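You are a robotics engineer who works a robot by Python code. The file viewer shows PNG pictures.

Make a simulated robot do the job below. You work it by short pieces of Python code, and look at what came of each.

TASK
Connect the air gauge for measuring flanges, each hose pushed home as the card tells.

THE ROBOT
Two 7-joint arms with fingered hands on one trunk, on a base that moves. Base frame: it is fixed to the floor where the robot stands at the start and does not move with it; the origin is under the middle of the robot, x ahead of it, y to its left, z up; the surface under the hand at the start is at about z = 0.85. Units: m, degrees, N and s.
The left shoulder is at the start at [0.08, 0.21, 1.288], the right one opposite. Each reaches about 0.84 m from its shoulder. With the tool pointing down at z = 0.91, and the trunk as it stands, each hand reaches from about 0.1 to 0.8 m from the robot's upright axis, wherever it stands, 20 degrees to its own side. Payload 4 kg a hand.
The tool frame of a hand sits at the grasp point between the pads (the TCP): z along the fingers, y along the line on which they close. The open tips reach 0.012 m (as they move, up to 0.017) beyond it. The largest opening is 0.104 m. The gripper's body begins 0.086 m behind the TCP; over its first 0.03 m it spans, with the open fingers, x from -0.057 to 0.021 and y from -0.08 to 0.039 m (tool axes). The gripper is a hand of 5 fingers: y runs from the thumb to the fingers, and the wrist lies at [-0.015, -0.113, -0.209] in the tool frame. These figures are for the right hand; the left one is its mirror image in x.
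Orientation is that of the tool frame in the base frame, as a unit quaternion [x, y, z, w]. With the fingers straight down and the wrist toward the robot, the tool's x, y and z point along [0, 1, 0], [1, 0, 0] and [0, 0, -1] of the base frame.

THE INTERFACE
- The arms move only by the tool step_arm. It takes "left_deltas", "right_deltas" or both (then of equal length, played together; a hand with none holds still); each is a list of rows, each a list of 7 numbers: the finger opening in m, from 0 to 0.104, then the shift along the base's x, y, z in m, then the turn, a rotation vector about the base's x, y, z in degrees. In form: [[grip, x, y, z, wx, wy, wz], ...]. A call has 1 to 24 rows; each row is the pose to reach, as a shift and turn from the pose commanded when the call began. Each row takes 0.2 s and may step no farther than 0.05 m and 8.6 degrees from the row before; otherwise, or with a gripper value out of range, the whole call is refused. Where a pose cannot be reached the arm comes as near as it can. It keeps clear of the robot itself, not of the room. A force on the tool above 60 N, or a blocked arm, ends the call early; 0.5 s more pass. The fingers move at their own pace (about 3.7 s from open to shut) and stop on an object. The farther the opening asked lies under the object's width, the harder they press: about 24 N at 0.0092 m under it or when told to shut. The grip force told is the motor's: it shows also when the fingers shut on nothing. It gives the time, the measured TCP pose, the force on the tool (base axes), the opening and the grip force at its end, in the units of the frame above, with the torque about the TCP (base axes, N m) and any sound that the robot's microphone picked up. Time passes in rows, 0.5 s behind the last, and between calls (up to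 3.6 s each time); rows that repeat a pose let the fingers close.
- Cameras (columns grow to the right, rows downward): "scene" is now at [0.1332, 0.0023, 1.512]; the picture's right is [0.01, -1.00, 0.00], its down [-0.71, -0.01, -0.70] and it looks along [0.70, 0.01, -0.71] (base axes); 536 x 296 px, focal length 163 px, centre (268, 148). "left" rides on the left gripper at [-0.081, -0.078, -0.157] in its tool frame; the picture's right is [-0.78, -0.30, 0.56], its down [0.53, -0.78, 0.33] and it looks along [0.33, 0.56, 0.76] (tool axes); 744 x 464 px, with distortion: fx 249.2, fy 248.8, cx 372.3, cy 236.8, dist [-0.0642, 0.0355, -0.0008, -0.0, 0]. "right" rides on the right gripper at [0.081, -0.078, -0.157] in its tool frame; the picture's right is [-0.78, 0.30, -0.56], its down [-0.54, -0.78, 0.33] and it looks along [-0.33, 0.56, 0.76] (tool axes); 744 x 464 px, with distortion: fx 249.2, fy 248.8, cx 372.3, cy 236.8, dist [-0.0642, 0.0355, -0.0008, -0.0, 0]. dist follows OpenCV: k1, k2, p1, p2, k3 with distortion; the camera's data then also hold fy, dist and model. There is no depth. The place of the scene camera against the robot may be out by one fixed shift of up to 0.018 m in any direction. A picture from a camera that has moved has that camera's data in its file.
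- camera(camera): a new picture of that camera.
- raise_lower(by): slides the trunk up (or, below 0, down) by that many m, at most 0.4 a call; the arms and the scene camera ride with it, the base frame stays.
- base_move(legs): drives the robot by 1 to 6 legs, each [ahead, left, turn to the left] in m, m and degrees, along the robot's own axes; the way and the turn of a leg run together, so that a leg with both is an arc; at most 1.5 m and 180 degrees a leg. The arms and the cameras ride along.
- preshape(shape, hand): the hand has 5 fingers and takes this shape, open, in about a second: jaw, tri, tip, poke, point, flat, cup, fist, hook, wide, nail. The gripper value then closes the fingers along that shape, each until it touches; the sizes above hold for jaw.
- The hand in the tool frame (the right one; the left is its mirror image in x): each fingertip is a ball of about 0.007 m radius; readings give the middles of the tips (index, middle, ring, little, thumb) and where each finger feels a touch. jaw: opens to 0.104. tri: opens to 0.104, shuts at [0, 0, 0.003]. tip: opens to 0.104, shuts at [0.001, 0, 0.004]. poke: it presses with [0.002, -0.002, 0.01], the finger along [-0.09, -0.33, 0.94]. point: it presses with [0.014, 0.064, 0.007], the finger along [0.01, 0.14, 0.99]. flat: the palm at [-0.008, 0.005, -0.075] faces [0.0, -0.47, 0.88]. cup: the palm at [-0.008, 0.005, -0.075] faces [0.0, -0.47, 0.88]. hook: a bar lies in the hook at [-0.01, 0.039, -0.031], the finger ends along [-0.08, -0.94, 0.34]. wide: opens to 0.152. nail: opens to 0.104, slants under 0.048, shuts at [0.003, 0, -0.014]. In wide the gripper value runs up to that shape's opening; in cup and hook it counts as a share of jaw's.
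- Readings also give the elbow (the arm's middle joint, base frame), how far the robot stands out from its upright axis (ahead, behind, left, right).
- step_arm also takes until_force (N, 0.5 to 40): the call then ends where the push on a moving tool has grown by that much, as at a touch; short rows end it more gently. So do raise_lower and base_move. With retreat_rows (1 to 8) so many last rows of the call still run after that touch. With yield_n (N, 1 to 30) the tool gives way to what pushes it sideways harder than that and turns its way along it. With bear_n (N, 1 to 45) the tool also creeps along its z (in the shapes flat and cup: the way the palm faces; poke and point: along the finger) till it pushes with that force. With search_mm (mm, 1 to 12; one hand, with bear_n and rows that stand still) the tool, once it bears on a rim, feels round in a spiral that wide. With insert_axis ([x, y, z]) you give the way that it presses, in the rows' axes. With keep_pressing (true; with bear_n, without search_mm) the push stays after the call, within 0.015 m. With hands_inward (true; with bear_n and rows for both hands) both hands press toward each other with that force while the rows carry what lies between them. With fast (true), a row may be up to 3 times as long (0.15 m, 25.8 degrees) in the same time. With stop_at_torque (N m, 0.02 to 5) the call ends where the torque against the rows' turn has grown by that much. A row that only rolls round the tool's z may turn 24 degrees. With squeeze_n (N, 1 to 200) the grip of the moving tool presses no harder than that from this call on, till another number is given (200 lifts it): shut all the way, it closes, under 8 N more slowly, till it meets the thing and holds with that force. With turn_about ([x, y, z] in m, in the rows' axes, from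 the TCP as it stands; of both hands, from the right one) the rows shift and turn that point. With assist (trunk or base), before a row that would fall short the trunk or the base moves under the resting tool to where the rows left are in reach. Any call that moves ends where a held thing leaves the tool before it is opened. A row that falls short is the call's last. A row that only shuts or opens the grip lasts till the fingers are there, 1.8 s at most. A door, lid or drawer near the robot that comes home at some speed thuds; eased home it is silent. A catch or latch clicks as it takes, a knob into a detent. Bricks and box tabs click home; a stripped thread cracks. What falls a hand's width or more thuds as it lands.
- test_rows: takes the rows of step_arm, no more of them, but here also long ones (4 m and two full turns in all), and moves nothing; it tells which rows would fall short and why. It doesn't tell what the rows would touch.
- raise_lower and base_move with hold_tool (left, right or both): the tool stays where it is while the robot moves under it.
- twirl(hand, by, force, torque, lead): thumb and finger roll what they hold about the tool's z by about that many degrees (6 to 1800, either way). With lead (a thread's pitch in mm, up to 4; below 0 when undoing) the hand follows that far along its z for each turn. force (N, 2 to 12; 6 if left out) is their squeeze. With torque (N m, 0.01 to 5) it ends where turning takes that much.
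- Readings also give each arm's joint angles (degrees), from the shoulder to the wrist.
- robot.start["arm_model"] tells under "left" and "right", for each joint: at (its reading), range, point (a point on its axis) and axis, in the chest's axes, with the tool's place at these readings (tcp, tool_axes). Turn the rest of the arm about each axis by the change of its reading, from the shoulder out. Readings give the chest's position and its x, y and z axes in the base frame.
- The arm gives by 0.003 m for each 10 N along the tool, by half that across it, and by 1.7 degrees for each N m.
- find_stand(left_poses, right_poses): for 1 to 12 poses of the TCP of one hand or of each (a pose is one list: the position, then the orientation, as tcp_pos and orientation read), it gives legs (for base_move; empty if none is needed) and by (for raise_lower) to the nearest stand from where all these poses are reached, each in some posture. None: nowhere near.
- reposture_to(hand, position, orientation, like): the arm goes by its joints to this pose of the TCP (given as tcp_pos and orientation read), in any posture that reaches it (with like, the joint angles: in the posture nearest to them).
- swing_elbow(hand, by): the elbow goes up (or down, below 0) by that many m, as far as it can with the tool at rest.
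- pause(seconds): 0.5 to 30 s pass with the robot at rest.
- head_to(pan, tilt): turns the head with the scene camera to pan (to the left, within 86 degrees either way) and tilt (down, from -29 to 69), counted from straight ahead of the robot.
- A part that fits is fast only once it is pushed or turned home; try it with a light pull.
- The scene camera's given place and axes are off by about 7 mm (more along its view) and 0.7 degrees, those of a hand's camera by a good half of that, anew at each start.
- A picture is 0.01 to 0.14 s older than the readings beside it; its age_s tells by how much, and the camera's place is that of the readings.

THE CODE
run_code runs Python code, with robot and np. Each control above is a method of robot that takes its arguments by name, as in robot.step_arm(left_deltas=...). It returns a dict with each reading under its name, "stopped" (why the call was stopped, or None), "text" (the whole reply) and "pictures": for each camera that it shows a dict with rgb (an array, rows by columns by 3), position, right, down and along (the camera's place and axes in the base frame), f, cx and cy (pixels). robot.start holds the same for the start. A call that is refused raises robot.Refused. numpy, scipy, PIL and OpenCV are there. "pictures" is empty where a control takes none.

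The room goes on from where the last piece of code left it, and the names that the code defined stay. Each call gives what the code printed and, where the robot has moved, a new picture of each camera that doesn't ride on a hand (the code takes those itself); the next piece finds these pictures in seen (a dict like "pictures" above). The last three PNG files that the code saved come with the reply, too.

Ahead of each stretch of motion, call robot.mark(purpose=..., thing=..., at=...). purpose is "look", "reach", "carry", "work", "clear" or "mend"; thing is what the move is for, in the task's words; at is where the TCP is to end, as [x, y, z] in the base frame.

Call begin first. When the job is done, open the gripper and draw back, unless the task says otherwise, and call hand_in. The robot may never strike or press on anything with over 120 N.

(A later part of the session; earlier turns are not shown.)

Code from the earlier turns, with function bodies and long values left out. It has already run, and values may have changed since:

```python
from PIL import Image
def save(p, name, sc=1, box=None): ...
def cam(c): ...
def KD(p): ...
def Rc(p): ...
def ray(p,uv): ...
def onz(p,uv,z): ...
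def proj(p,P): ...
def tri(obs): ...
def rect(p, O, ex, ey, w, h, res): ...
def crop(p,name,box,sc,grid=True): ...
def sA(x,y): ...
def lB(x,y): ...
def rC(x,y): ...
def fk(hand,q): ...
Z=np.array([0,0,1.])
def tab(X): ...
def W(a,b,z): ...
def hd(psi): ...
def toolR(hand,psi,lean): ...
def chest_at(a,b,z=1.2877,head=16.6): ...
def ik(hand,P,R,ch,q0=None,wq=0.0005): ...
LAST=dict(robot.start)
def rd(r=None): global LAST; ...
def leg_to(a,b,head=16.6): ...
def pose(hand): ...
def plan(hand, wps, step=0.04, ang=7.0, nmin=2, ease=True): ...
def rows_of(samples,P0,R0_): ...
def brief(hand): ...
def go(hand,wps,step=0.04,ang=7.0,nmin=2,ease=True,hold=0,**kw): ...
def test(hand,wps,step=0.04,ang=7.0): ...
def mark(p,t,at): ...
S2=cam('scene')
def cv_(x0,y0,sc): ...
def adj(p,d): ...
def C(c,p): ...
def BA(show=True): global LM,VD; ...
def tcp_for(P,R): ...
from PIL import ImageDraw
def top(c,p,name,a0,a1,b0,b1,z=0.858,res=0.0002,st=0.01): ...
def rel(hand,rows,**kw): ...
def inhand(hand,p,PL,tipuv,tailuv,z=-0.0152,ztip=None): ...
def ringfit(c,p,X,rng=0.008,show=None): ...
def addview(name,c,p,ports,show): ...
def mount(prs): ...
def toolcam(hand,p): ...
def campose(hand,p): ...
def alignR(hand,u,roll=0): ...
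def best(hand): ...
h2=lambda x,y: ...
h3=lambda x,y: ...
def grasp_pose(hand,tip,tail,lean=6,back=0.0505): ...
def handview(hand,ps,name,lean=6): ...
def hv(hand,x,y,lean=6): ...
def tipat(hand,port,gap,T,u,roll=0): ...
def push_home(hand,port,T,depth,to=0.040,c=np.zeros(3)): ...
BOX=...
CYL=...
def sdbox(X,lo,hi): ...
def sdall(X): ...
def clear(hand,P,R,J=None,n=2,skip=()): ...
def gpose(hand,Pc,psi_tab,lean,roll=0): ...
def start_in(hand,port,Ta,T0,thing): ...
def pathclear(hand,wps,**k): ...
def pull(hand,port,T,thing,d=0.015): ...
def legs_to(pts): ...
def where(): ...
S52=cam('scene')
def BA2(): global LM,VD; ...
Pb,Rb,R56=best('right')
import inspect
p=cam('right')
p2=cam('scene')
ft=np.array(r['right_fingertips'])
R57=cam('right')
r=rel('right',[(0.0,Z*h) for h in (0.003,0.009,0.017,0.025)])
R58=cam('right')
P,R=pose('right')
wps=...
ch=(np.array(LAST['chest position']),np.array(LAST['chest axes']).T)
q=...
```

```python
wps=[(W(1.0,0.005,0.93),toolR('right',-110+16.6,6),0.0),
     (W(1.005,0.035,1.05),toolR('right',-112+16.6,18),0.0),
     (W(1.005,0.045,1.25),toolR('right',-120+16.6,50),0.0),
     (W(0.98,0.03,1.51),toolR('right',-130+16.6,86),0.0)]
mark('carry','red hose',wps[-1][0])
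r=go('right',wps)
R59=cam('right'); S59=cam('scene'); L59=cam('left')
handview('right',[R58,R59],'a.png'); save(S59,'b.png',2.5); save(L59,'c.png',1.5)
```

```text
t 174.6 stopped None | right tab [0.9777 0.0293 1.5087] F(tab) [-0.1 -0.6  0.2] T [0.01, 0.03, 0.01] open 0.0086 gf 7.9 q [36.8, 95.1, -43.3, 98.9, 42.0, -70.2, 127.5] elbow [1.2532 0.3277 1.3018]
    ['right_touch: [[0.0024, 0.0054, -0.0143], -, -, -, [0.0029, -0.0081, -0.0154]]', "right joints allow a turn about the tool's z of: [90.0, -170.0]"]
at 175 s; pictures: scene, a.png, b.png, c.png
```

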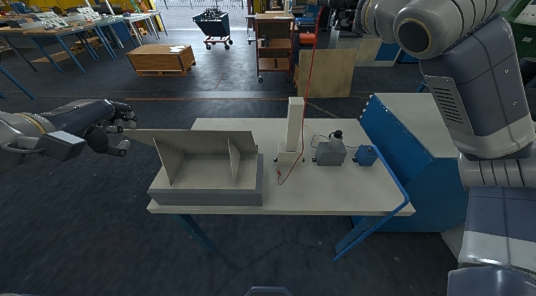

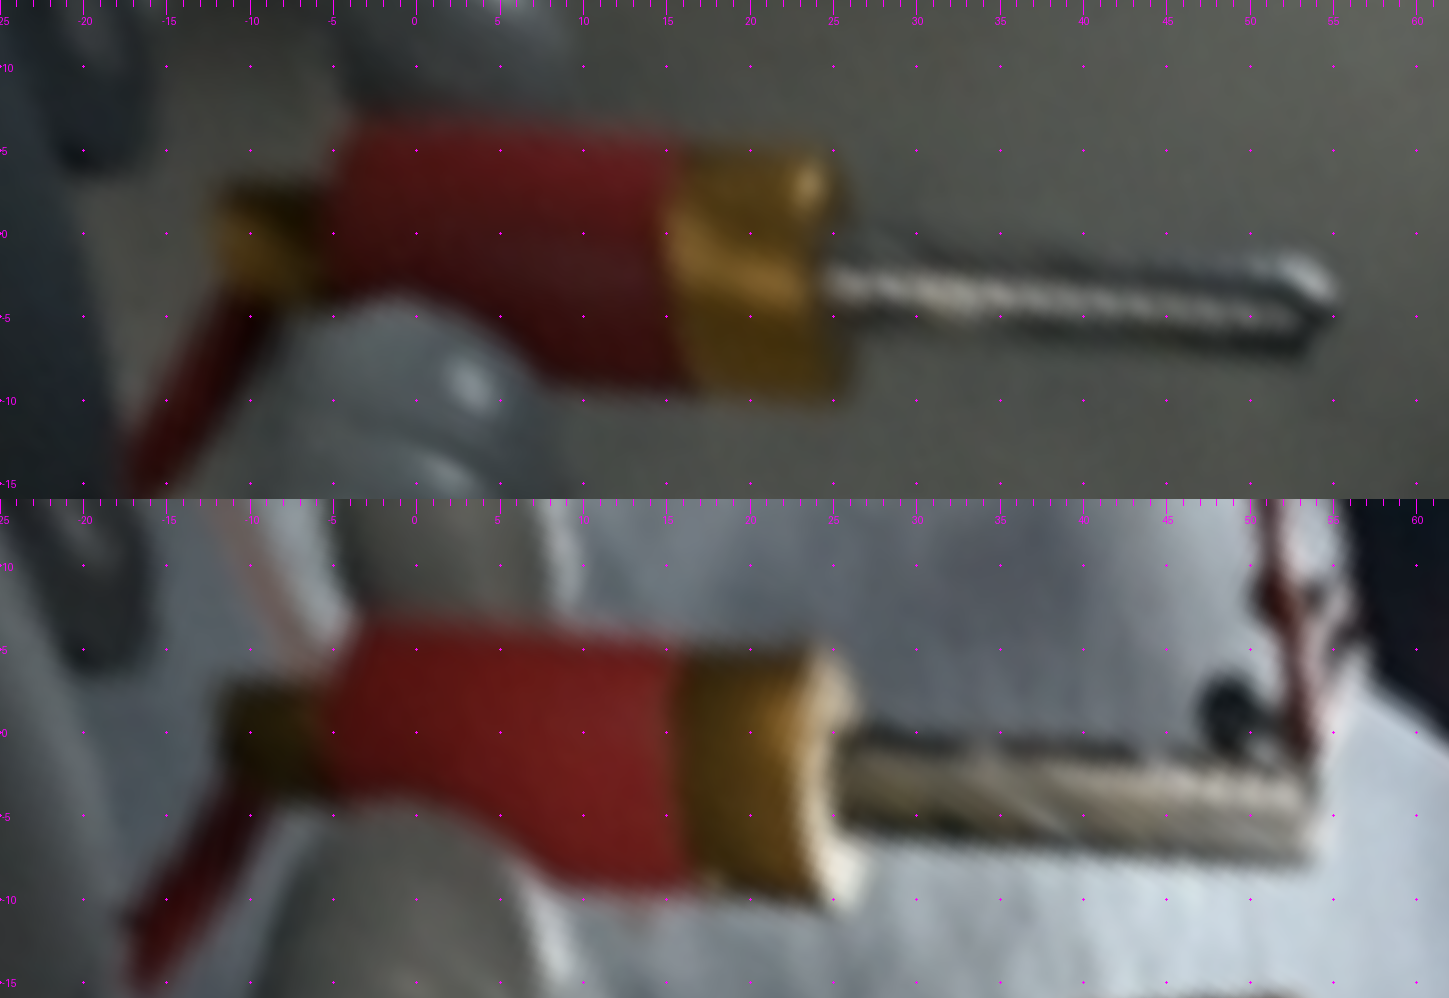

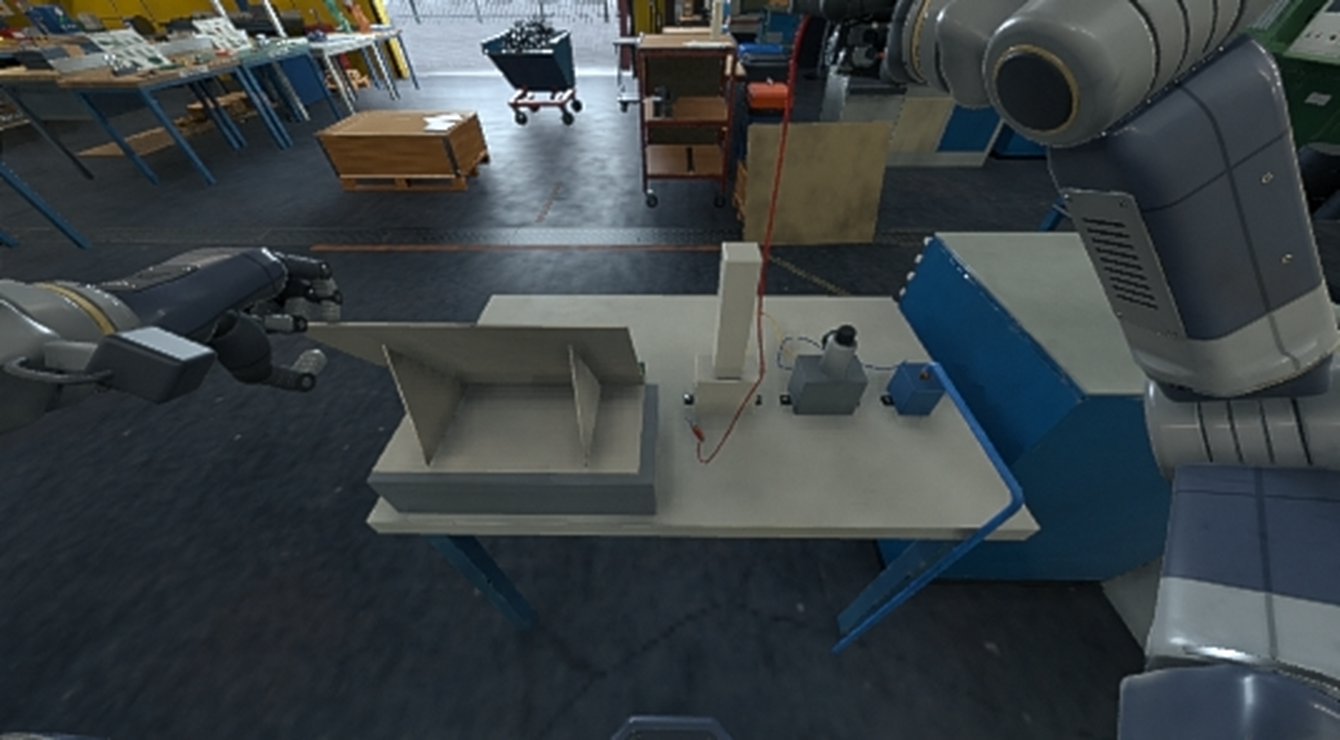

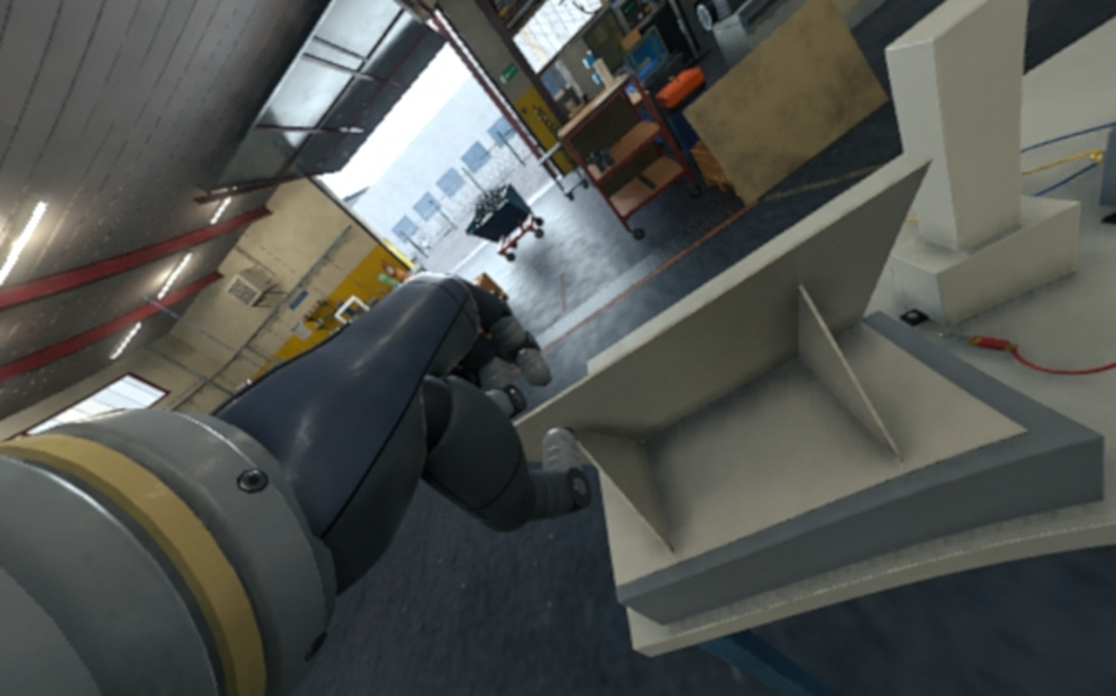

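```python
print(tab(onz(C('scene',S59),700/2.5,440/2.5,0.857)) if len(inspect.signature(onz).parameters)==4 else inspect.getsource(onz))
wps=[(W(0.985,0.012,1.72),toolR('right',-130+16.6,90),0.0)]
test('right',wps,step=0.02)
mark('carry','red hose',wps[-1][0])
r=go('right',wps,step=0.02)
R60=cam('right'); S60=cam('scene'); L60=cam('left')
handview('right',[R58,R60],'a.png'); save(S60,'b.png',2.5); save(L60,'c.png',1.5)
```

```text
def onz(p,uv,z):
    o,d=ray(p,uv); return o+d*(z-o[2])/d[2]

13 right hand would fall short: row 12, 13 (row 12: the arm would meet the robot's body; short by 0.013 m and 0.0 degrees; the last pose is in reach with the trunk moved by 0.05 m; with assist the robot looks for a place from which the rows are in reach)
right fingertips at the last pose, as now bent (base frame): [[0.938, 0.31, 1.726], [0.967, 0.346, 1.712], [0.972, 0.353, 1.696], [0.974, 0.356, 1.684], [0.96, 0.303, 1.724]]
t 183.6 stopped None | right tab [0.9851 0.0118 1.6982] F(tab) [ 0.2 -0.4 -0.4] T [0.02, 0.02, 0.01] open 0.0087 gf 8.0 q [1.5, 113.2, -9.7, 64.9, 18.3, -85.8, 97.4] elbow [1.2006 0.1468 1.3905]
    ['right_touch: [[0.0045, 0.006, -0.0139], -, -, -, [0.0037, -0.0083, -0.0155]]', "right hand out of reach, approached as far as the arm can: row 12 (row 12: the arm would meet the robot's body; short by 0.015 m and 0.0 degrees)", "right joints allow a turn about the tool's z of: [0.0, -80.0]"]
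at 184 s; pictures: scene, a.png, b.png, c.png
```

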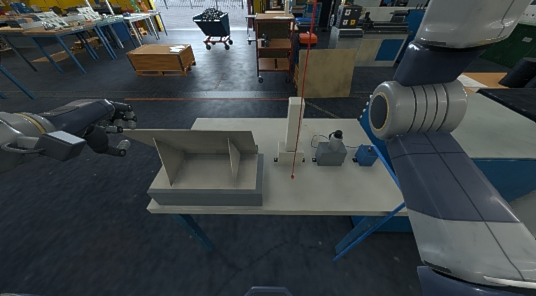

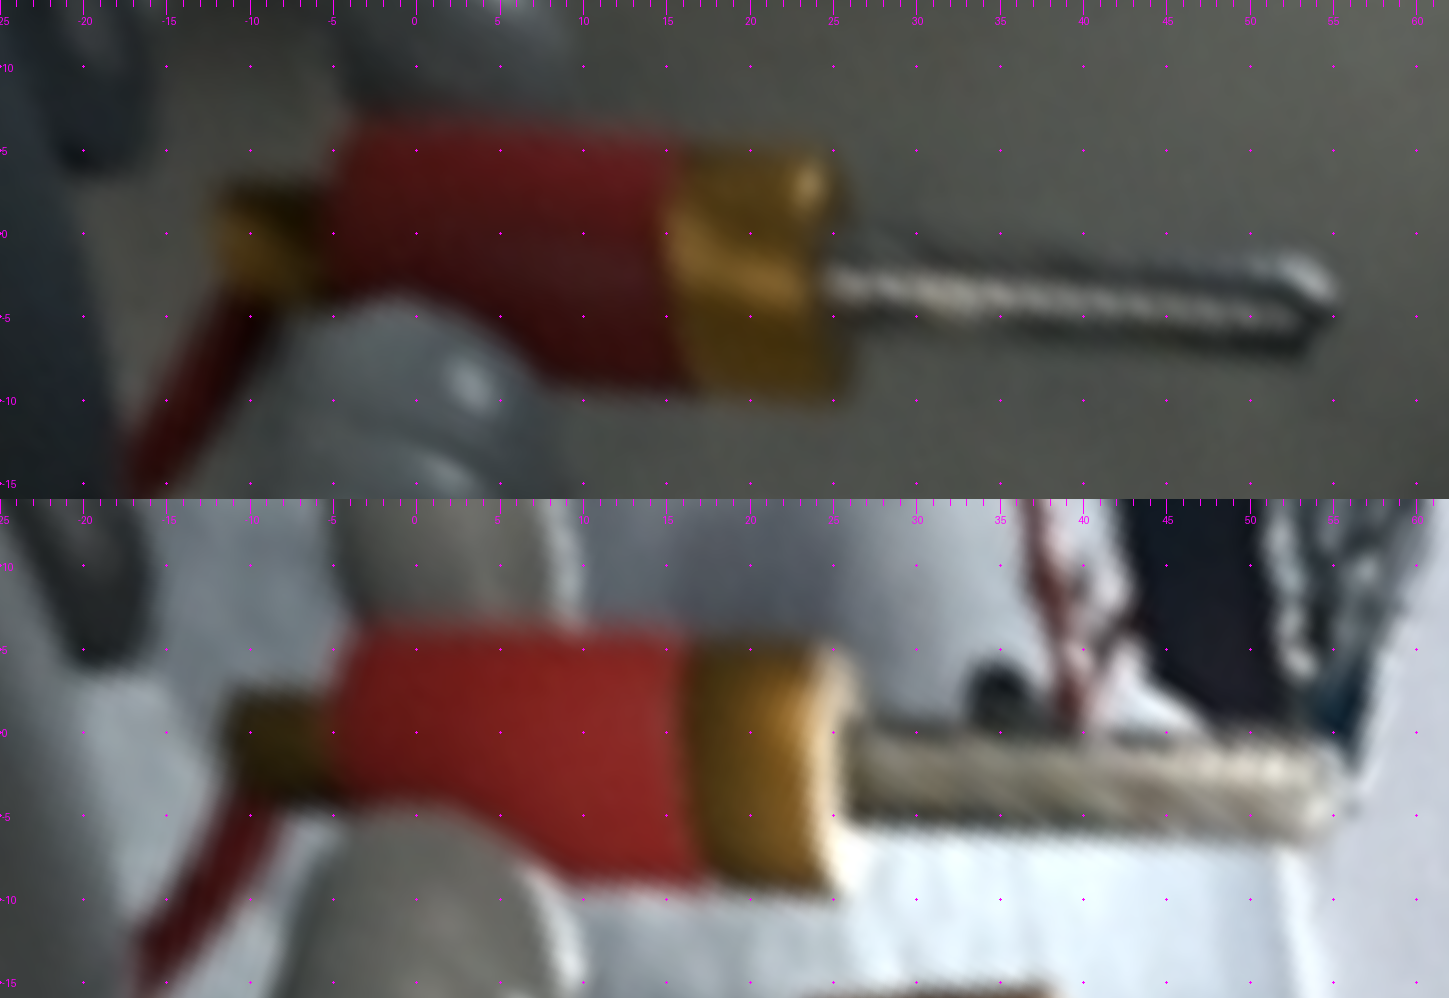

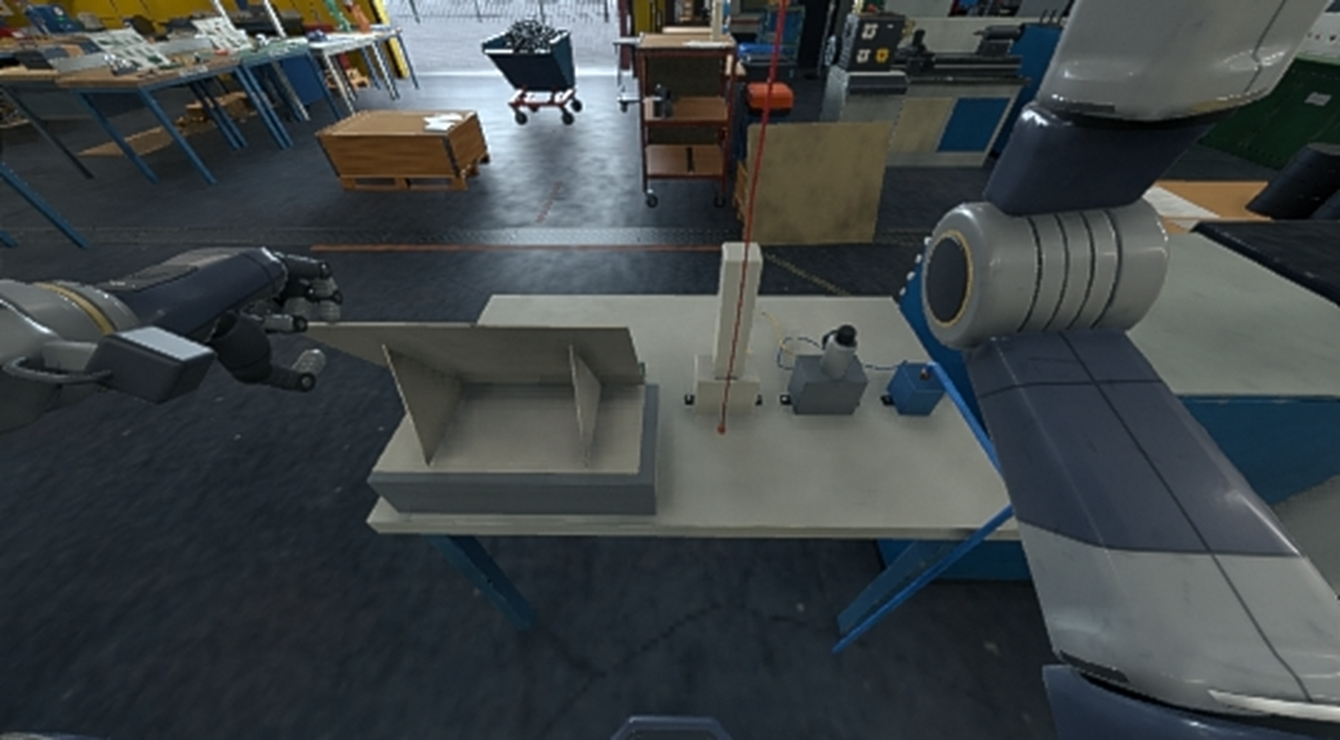

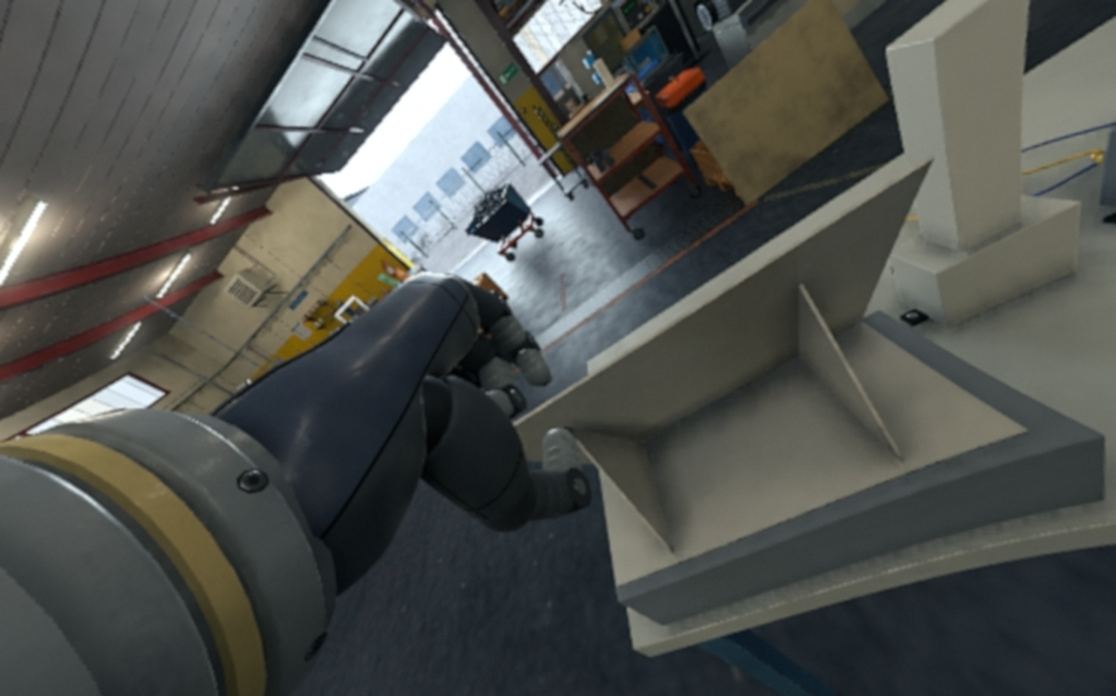

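```python
c=C('scene',S60)
for z in (0.857,0.88,0.9,0.92,0.94,0.96,0.98): print(z,tab(onz(c,(721/2.5,431/2.5),z)))
P,R=pose('right'); print('tail',tab(P+R@hv('right',-12,-1)))
ps=[cam('scene') for i in range(6)]
pm=dict(ps[0]); pm['rgb']=np.mean([p['rgb'] for p in ps],0).astype(np.uint8)
crop(pm,'a.png',(265,140,325,200),14); save(R60,'b.png',1.5)
print(LAST['stands out'],LAST['trunk travel left (down, up)'])
```

```text
0.857 [0.9481 0.0165 0.857 ]
0.88 [0.9652 0.0133 0.88  ]
0.9 [0.9801 0.0105 0.9   ]
0.92 [0.9949 0.0077 0.92  ]
0.94 [1.0098 0.0049 0.94  ]
0.96 [1.0246 0.0021 0.96  ]
0.98 [ 1.0395 -0.0007  0.98  ]
tail [0.9962 0.0236 1.6864]
[0.604, 0.27, 0.575, 0.275] [-0.665, 0.175]
at 187 s; pictures: a.png, b.png
```

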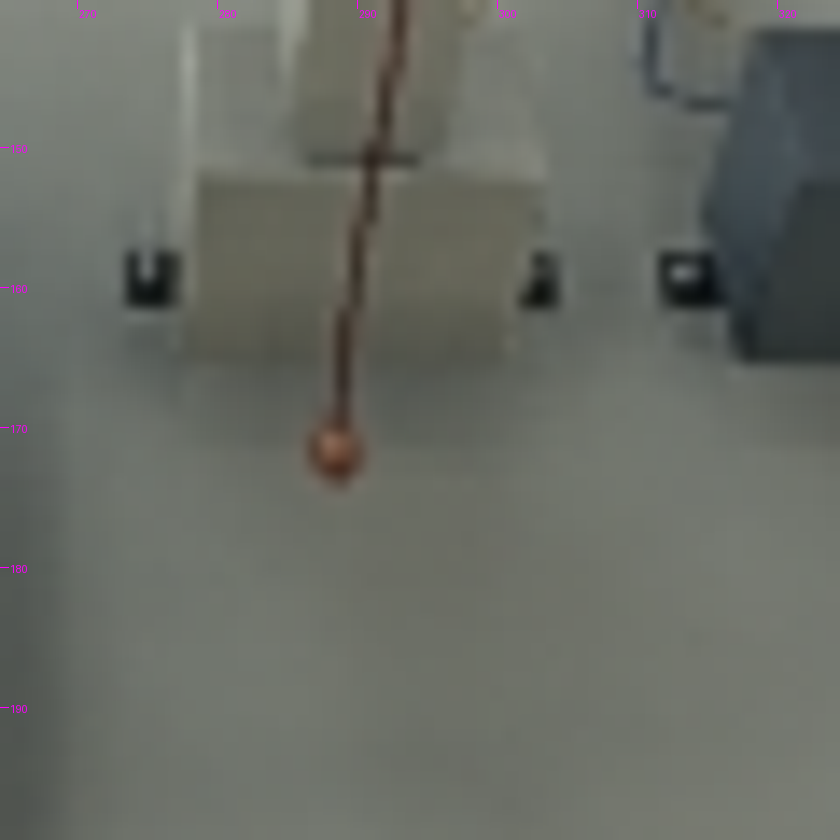

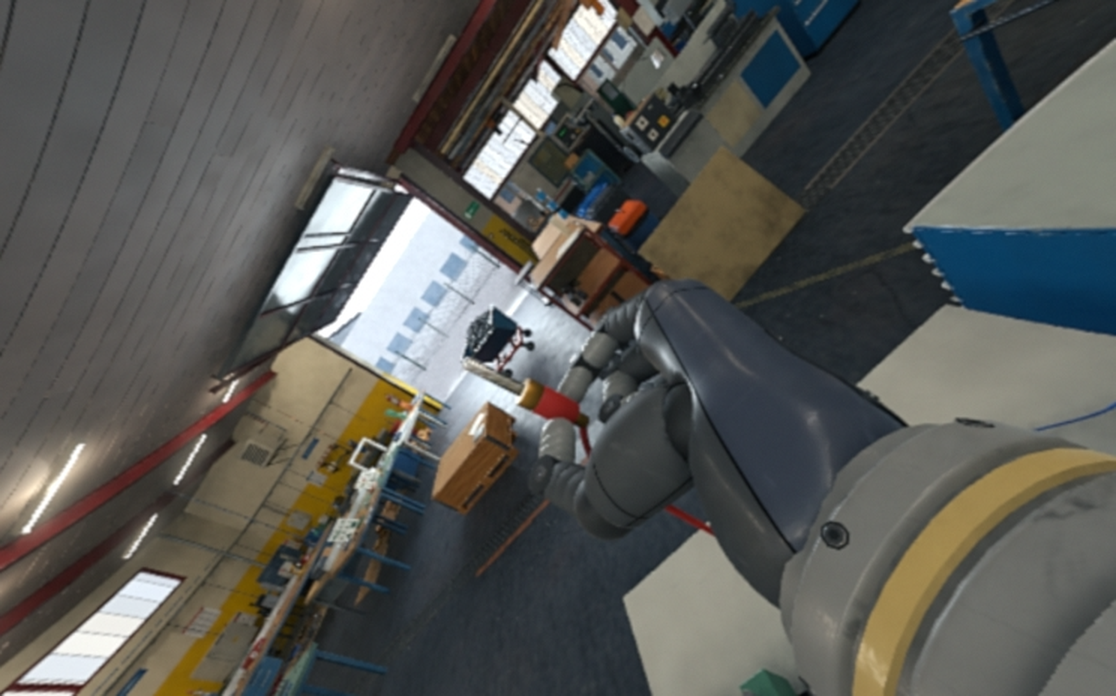

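```python
print(BOX); print(CYL); where()
def sim_legs(pts):
    x,y,h=LAST['robot x, y, heading']; out=[]
    for f,l,t in legs_to(pts):
        for i in range(40):
            m=np.radians(h+t/80); x+=(f*np.cos(m)-l*np.sin(m))/40; y+=(f*np.sin(m)+l*np.cos(m))/40; h+=t/40
            out.append(np.r_[tab([x,y,0])[:2],h-16.6])
    return np.array(out)
def drawmap(pts,name):
    tr=sim_legs(pts); sc=350; im=Image.new('RGB',(1000,1000),'white'); d=ImageDraw.Draw(im)
    px=lambda a,b:(300-b*sc,800-a*sc)
    def box(a0,a1,b0,b1,c): d.rectangle([*px(a1,b1),*px(a0,b0)],outline=c)
    box(.443,1.117,-.6,.55,'black'); box(.89,1.1,-.57,-.1,'gray'); box(.9,1.06,-.547,-.125,'brown'); box(.8,.88,-.027,.096,'gray'); box(.8,.86,-.47,-.15,'green')
    cs=[]
    for i,(a,b,h) in enumerate(tr):
        m=np.radians(h); T=lambda f,l:(a+f*np.cos(m)-l*np.sin(m),b+f*np.sin(m)+l*np.cos(m))
        q=px(*T(.567,-.09)); d.ellipse([q[0]-2,q[1]-2,q[0]+2,q[1]+2],fill='red')
        cs.append(sdbox(np.array([[*T(.567,-.09),0]]),(.9,-.547,-1),(1.06,-.125,1))[0])
        q=px(*T(.41,.30)); d.point(q,fill='blue')
        if i%10==9: d.polygon([px(*T(*k)) for k in ((.3,.27),(.3,-.27),(-.27,-.27),(-.27,.27))],outline='orange')
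    im.save(name); print('hose-card',min(cs),np.round(legs_to(pts),2))
pts=[(1.83,-0.20,180),(1.78,-0.80,165),(0.80,-1.33,85),(0.05,-0.72,18),(0.06,-0.06,0)]
drawmap(pts,'a.png')
```

```text
{'colbase': ((0.8, -0.027, 0.85), (0.88, 0.096, 0.957)), 'column': ((0.817, 0.0075, 0.85), (0.872, 0.063, 1.208)), 'filter': ((0.8, 0.182, 0.85), (0.88, 0.307, 0.96)), 'dial': ((0.803, 0.219, 0.96), (0.82, 0.269, 1.028)), 'shop': ((0.8, 0.404, 0.85), (0.88, 0.466, 0.927)), 'pipe': ((0.83, 0.425, 0.92), (1.2, 0.445, 0.99)), 'g1': ((0.802, -0.195, 0.85), (0.882, -0.134, 0.93)), 'g2': ((0.802, -0.335, 0.85), (0.882, -0.274, 0.93)), 'g3': ((0.802, -0.475, 0.85), (0.882, -0.414, 0.93)), 'stand': ((0.89, -0.57, 0.85), (1.1, -0.1, 0.965)), 'table': ((0.443, -0.6, 0.82), (1.117, 0.55, 0.85))}
{'reg': (0.843, 0.244, 0.031, 1.03), 'knob': (0.843, 0.244, 0.019, 1.052), 'p1': (0.842, -0.1645, 0.009, 0.997), 'p2': (0.842, -0.305, 0.011, 0.997), 'p3': (0.842, -0.4446, 0.0135, 0.997)}
base [ 1.5632 -0.0697  0.    ] -179.8 out [0.604, 0.27, 0.575, 0.275] None 183.6
hose-card 0.09965206165879469 [[ -0.27   0.13  -0.2 ]
 [ -0.03   0.6  -15.  ]
 [  0.14   1.2  -80.  ]
 [  0.01   1.02 -67.  ]
 [  0.12   0.65 -18.  ]]
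at 187 s; pictures: a.png
```

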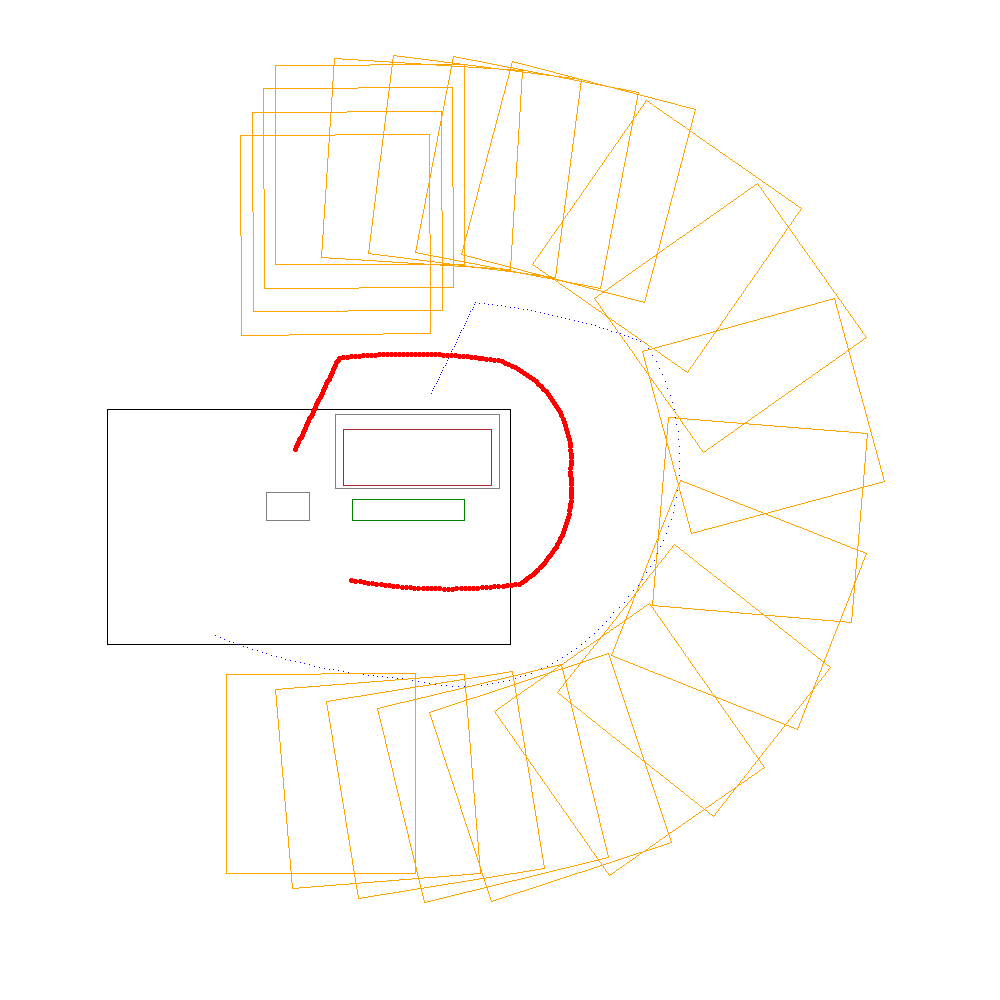

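```python
pics={k:v for k,v in globals().items() if isinstance(v,dict) and 'rgb' in v and 'position' in v}
for k,v in pics.items():
    al=tab(v['along'])
    if v['rgb'].shape[1]==536 or abs(al[2])<0.6: print(k,v['rgb'].shape[1],tab(v['position']).round(2),round(np.degrees(np.arctan2(al[1],al[0]))),round(al[2],2))
```

```text
c 536 [ 1.45 -0.08  1.53] -179 -0.71
S0 536 [ 0.13 -0.04  1.51] -16 -0.71
S1 536 [ 0.29 -0.15  1.51] 0 -0.71
Sp 536 [ 0.29 -0.15  1.51] 0 -0.71
S2 536 [ 0.29 -0.15  1.51] 1 -0.71
S7 536 [ 0.29 -0.15  1.51] 1 -0.71
S16 536 [ 0.29 -0.15  1.51] 1 -0.71
S18 536 [ 0.33 -0.05  1.51] 1 -0.71
S20 536 [ 0.34 -0.05  1.51] 1 -0.71
S22 536 [ 0.34 -0.05  1.51] 1 -0.71
S23 536 [ 0.33 -0.05  1.51] 1 -0.71
S26 536 [ 0.34 -0.05  1.51] 1 -0.71
S33 536 [ 0.34 -0.05  1.51] 1 -0.71
L51 744 [ 0.48 -0.03  1.4 ] 22 -0.46
S52 536 [ 1.36 -1.2   1.51] 28 -0.71
L52 744 [ 1.38 -0.94  1.4 ] 49 -0.46
S53 536 [ 1.44 -0.07  1.51] -179 -0.71
L53 744 [ 1.29 -0.29  1.4 ] -158 -0.45
p2 536 [ 1.43 -0.07  1.51] -179 -0.71
R59 744 [1.13 0.1  1.6 ] -167 -0.39
S59 536 [ 1.44 -0.07  1.51] -179 -0.71
L59 744 [ 1.29 -0.29  1.4 ] -158 -0.46
R60 744 [1.15 0.08 1.78] -166 -0.34
S60 536 [ 1.43 -0.07  1.51] -179 -0.71
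L60 744 [ 1.29 -0.29  1.4 ] -158 -0.46
pm 536 [ 1.43 -0.07  1.51] -179 -0.71
at 187 s; pictures: none, as the robot has not moved
```

```python
pts=[(1.82,-0.17,180),(1.76,-0.80,165),(0.80,-1.32,85),(0.02,-0.74,16),(0.05,-0.08,0)]
tr=sim_legs(pts); ims=[]
for p in (S52,S59,S2):
    im=Image.fromarray(p['rgb']).resize((1072,592),Image.BICUBIC); d=ImageDraw.Draw(im)
    for a,b,h in tr[::2]:
        m=np.radians(h)
        for (f,l),col in zip(((.3,.27),(.3,-.27),(-.27,-.27),(-.27,.27)),('lime','lime','red','red')):
            X=W(a+f*np.cos(m)-l*np.sin(m),b+f*np.sin(m)+l*np.cos(m),0)
            if (X-p['position'])@np.array(p['along'])>0.1:
                u=proj(p,X)[0]*2; d.ellipse([u[0]-1,u[1]-1,u[0]+1,u[1]+1],fill=col)
    ims.append(im)
for im,n in zip(ims,'abc'): im.save(n+'.png')
```

```text
at 187 s; pictures: a.png, b.png, c.png
```

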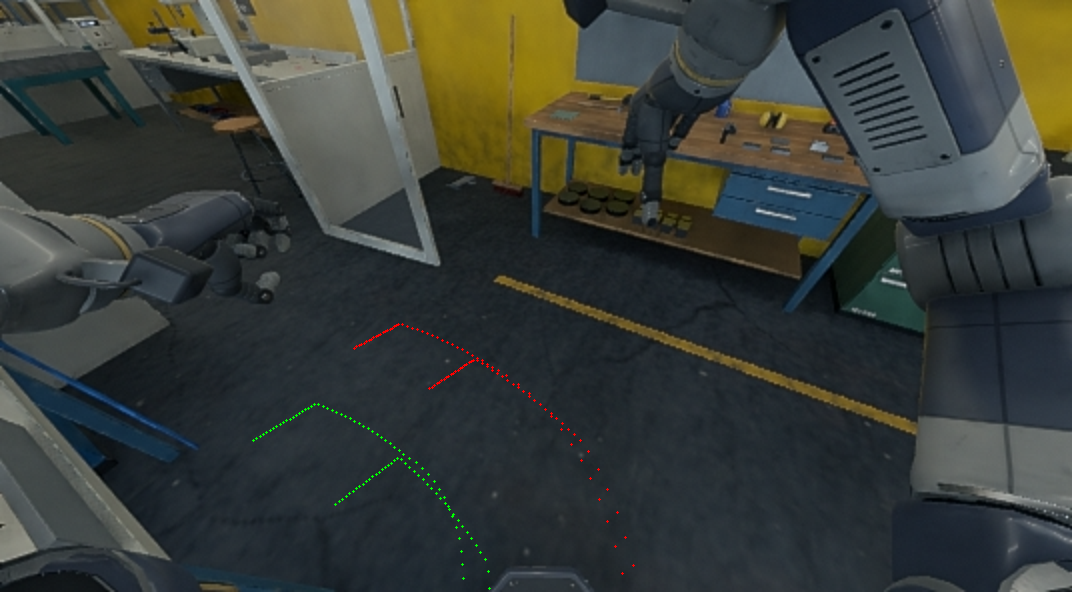

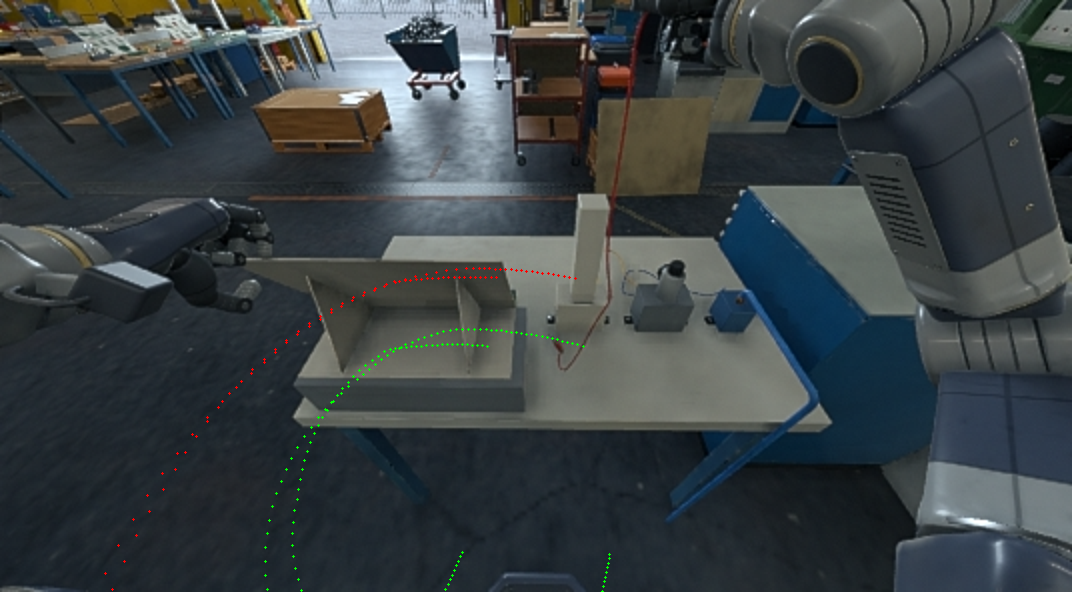

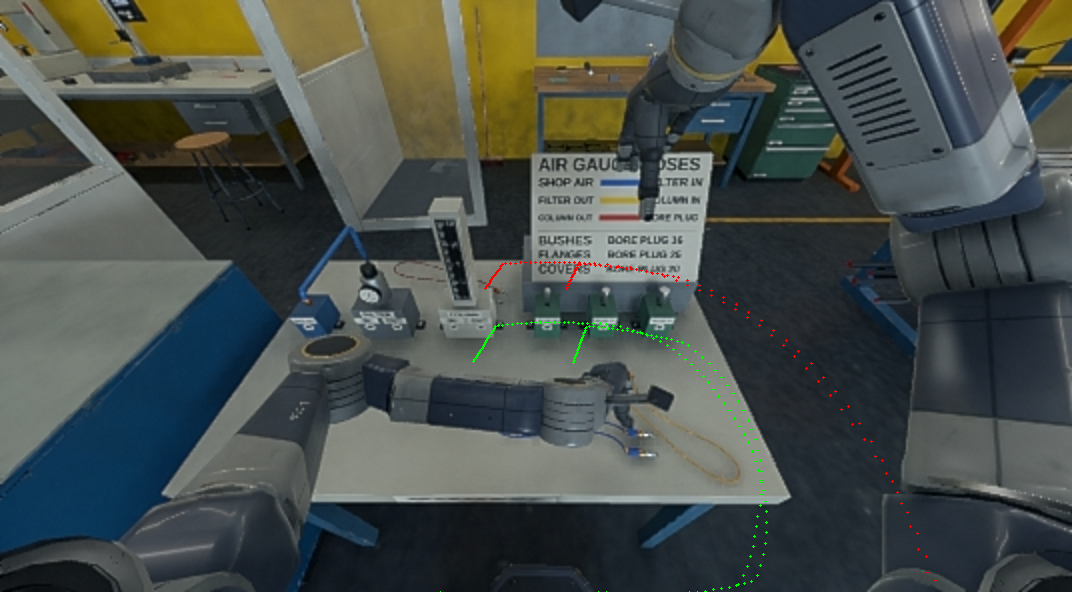

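```python
P,R=pose('right'); mark('carry','red hose',P+0.14*Z)
r=rd(robot.raise_lower(by=0.14)); brief('right')
R61=cam('right'); S61=cam('scene'); L61=cam('left')
handview('right',[R60,R61],'a.png'); crop(S61,'b.png',(235,120,345,220),9); save(L61,'c.png',1.5)
```

```text
t 188.8 stopped None | right tab [0.9859 0.0132 1.8381] F(tab) [-0.5 -0.4  0.3] T [0.01, 0.0, -0.01] open 0.0084 gf 8.0 q [0.7, 112.8, -8.7, 65.3, 17.1, -86.3, 96.7] elbow [1.2024 0.146  1.5272]
    ['right_touch: [[0.0048, 0.0063, -0.0133], -, -, -, [0.0029, -0.0075, -0.0151]]']
at 189 s; pictures: scene, a.png, b.png, c.png
```

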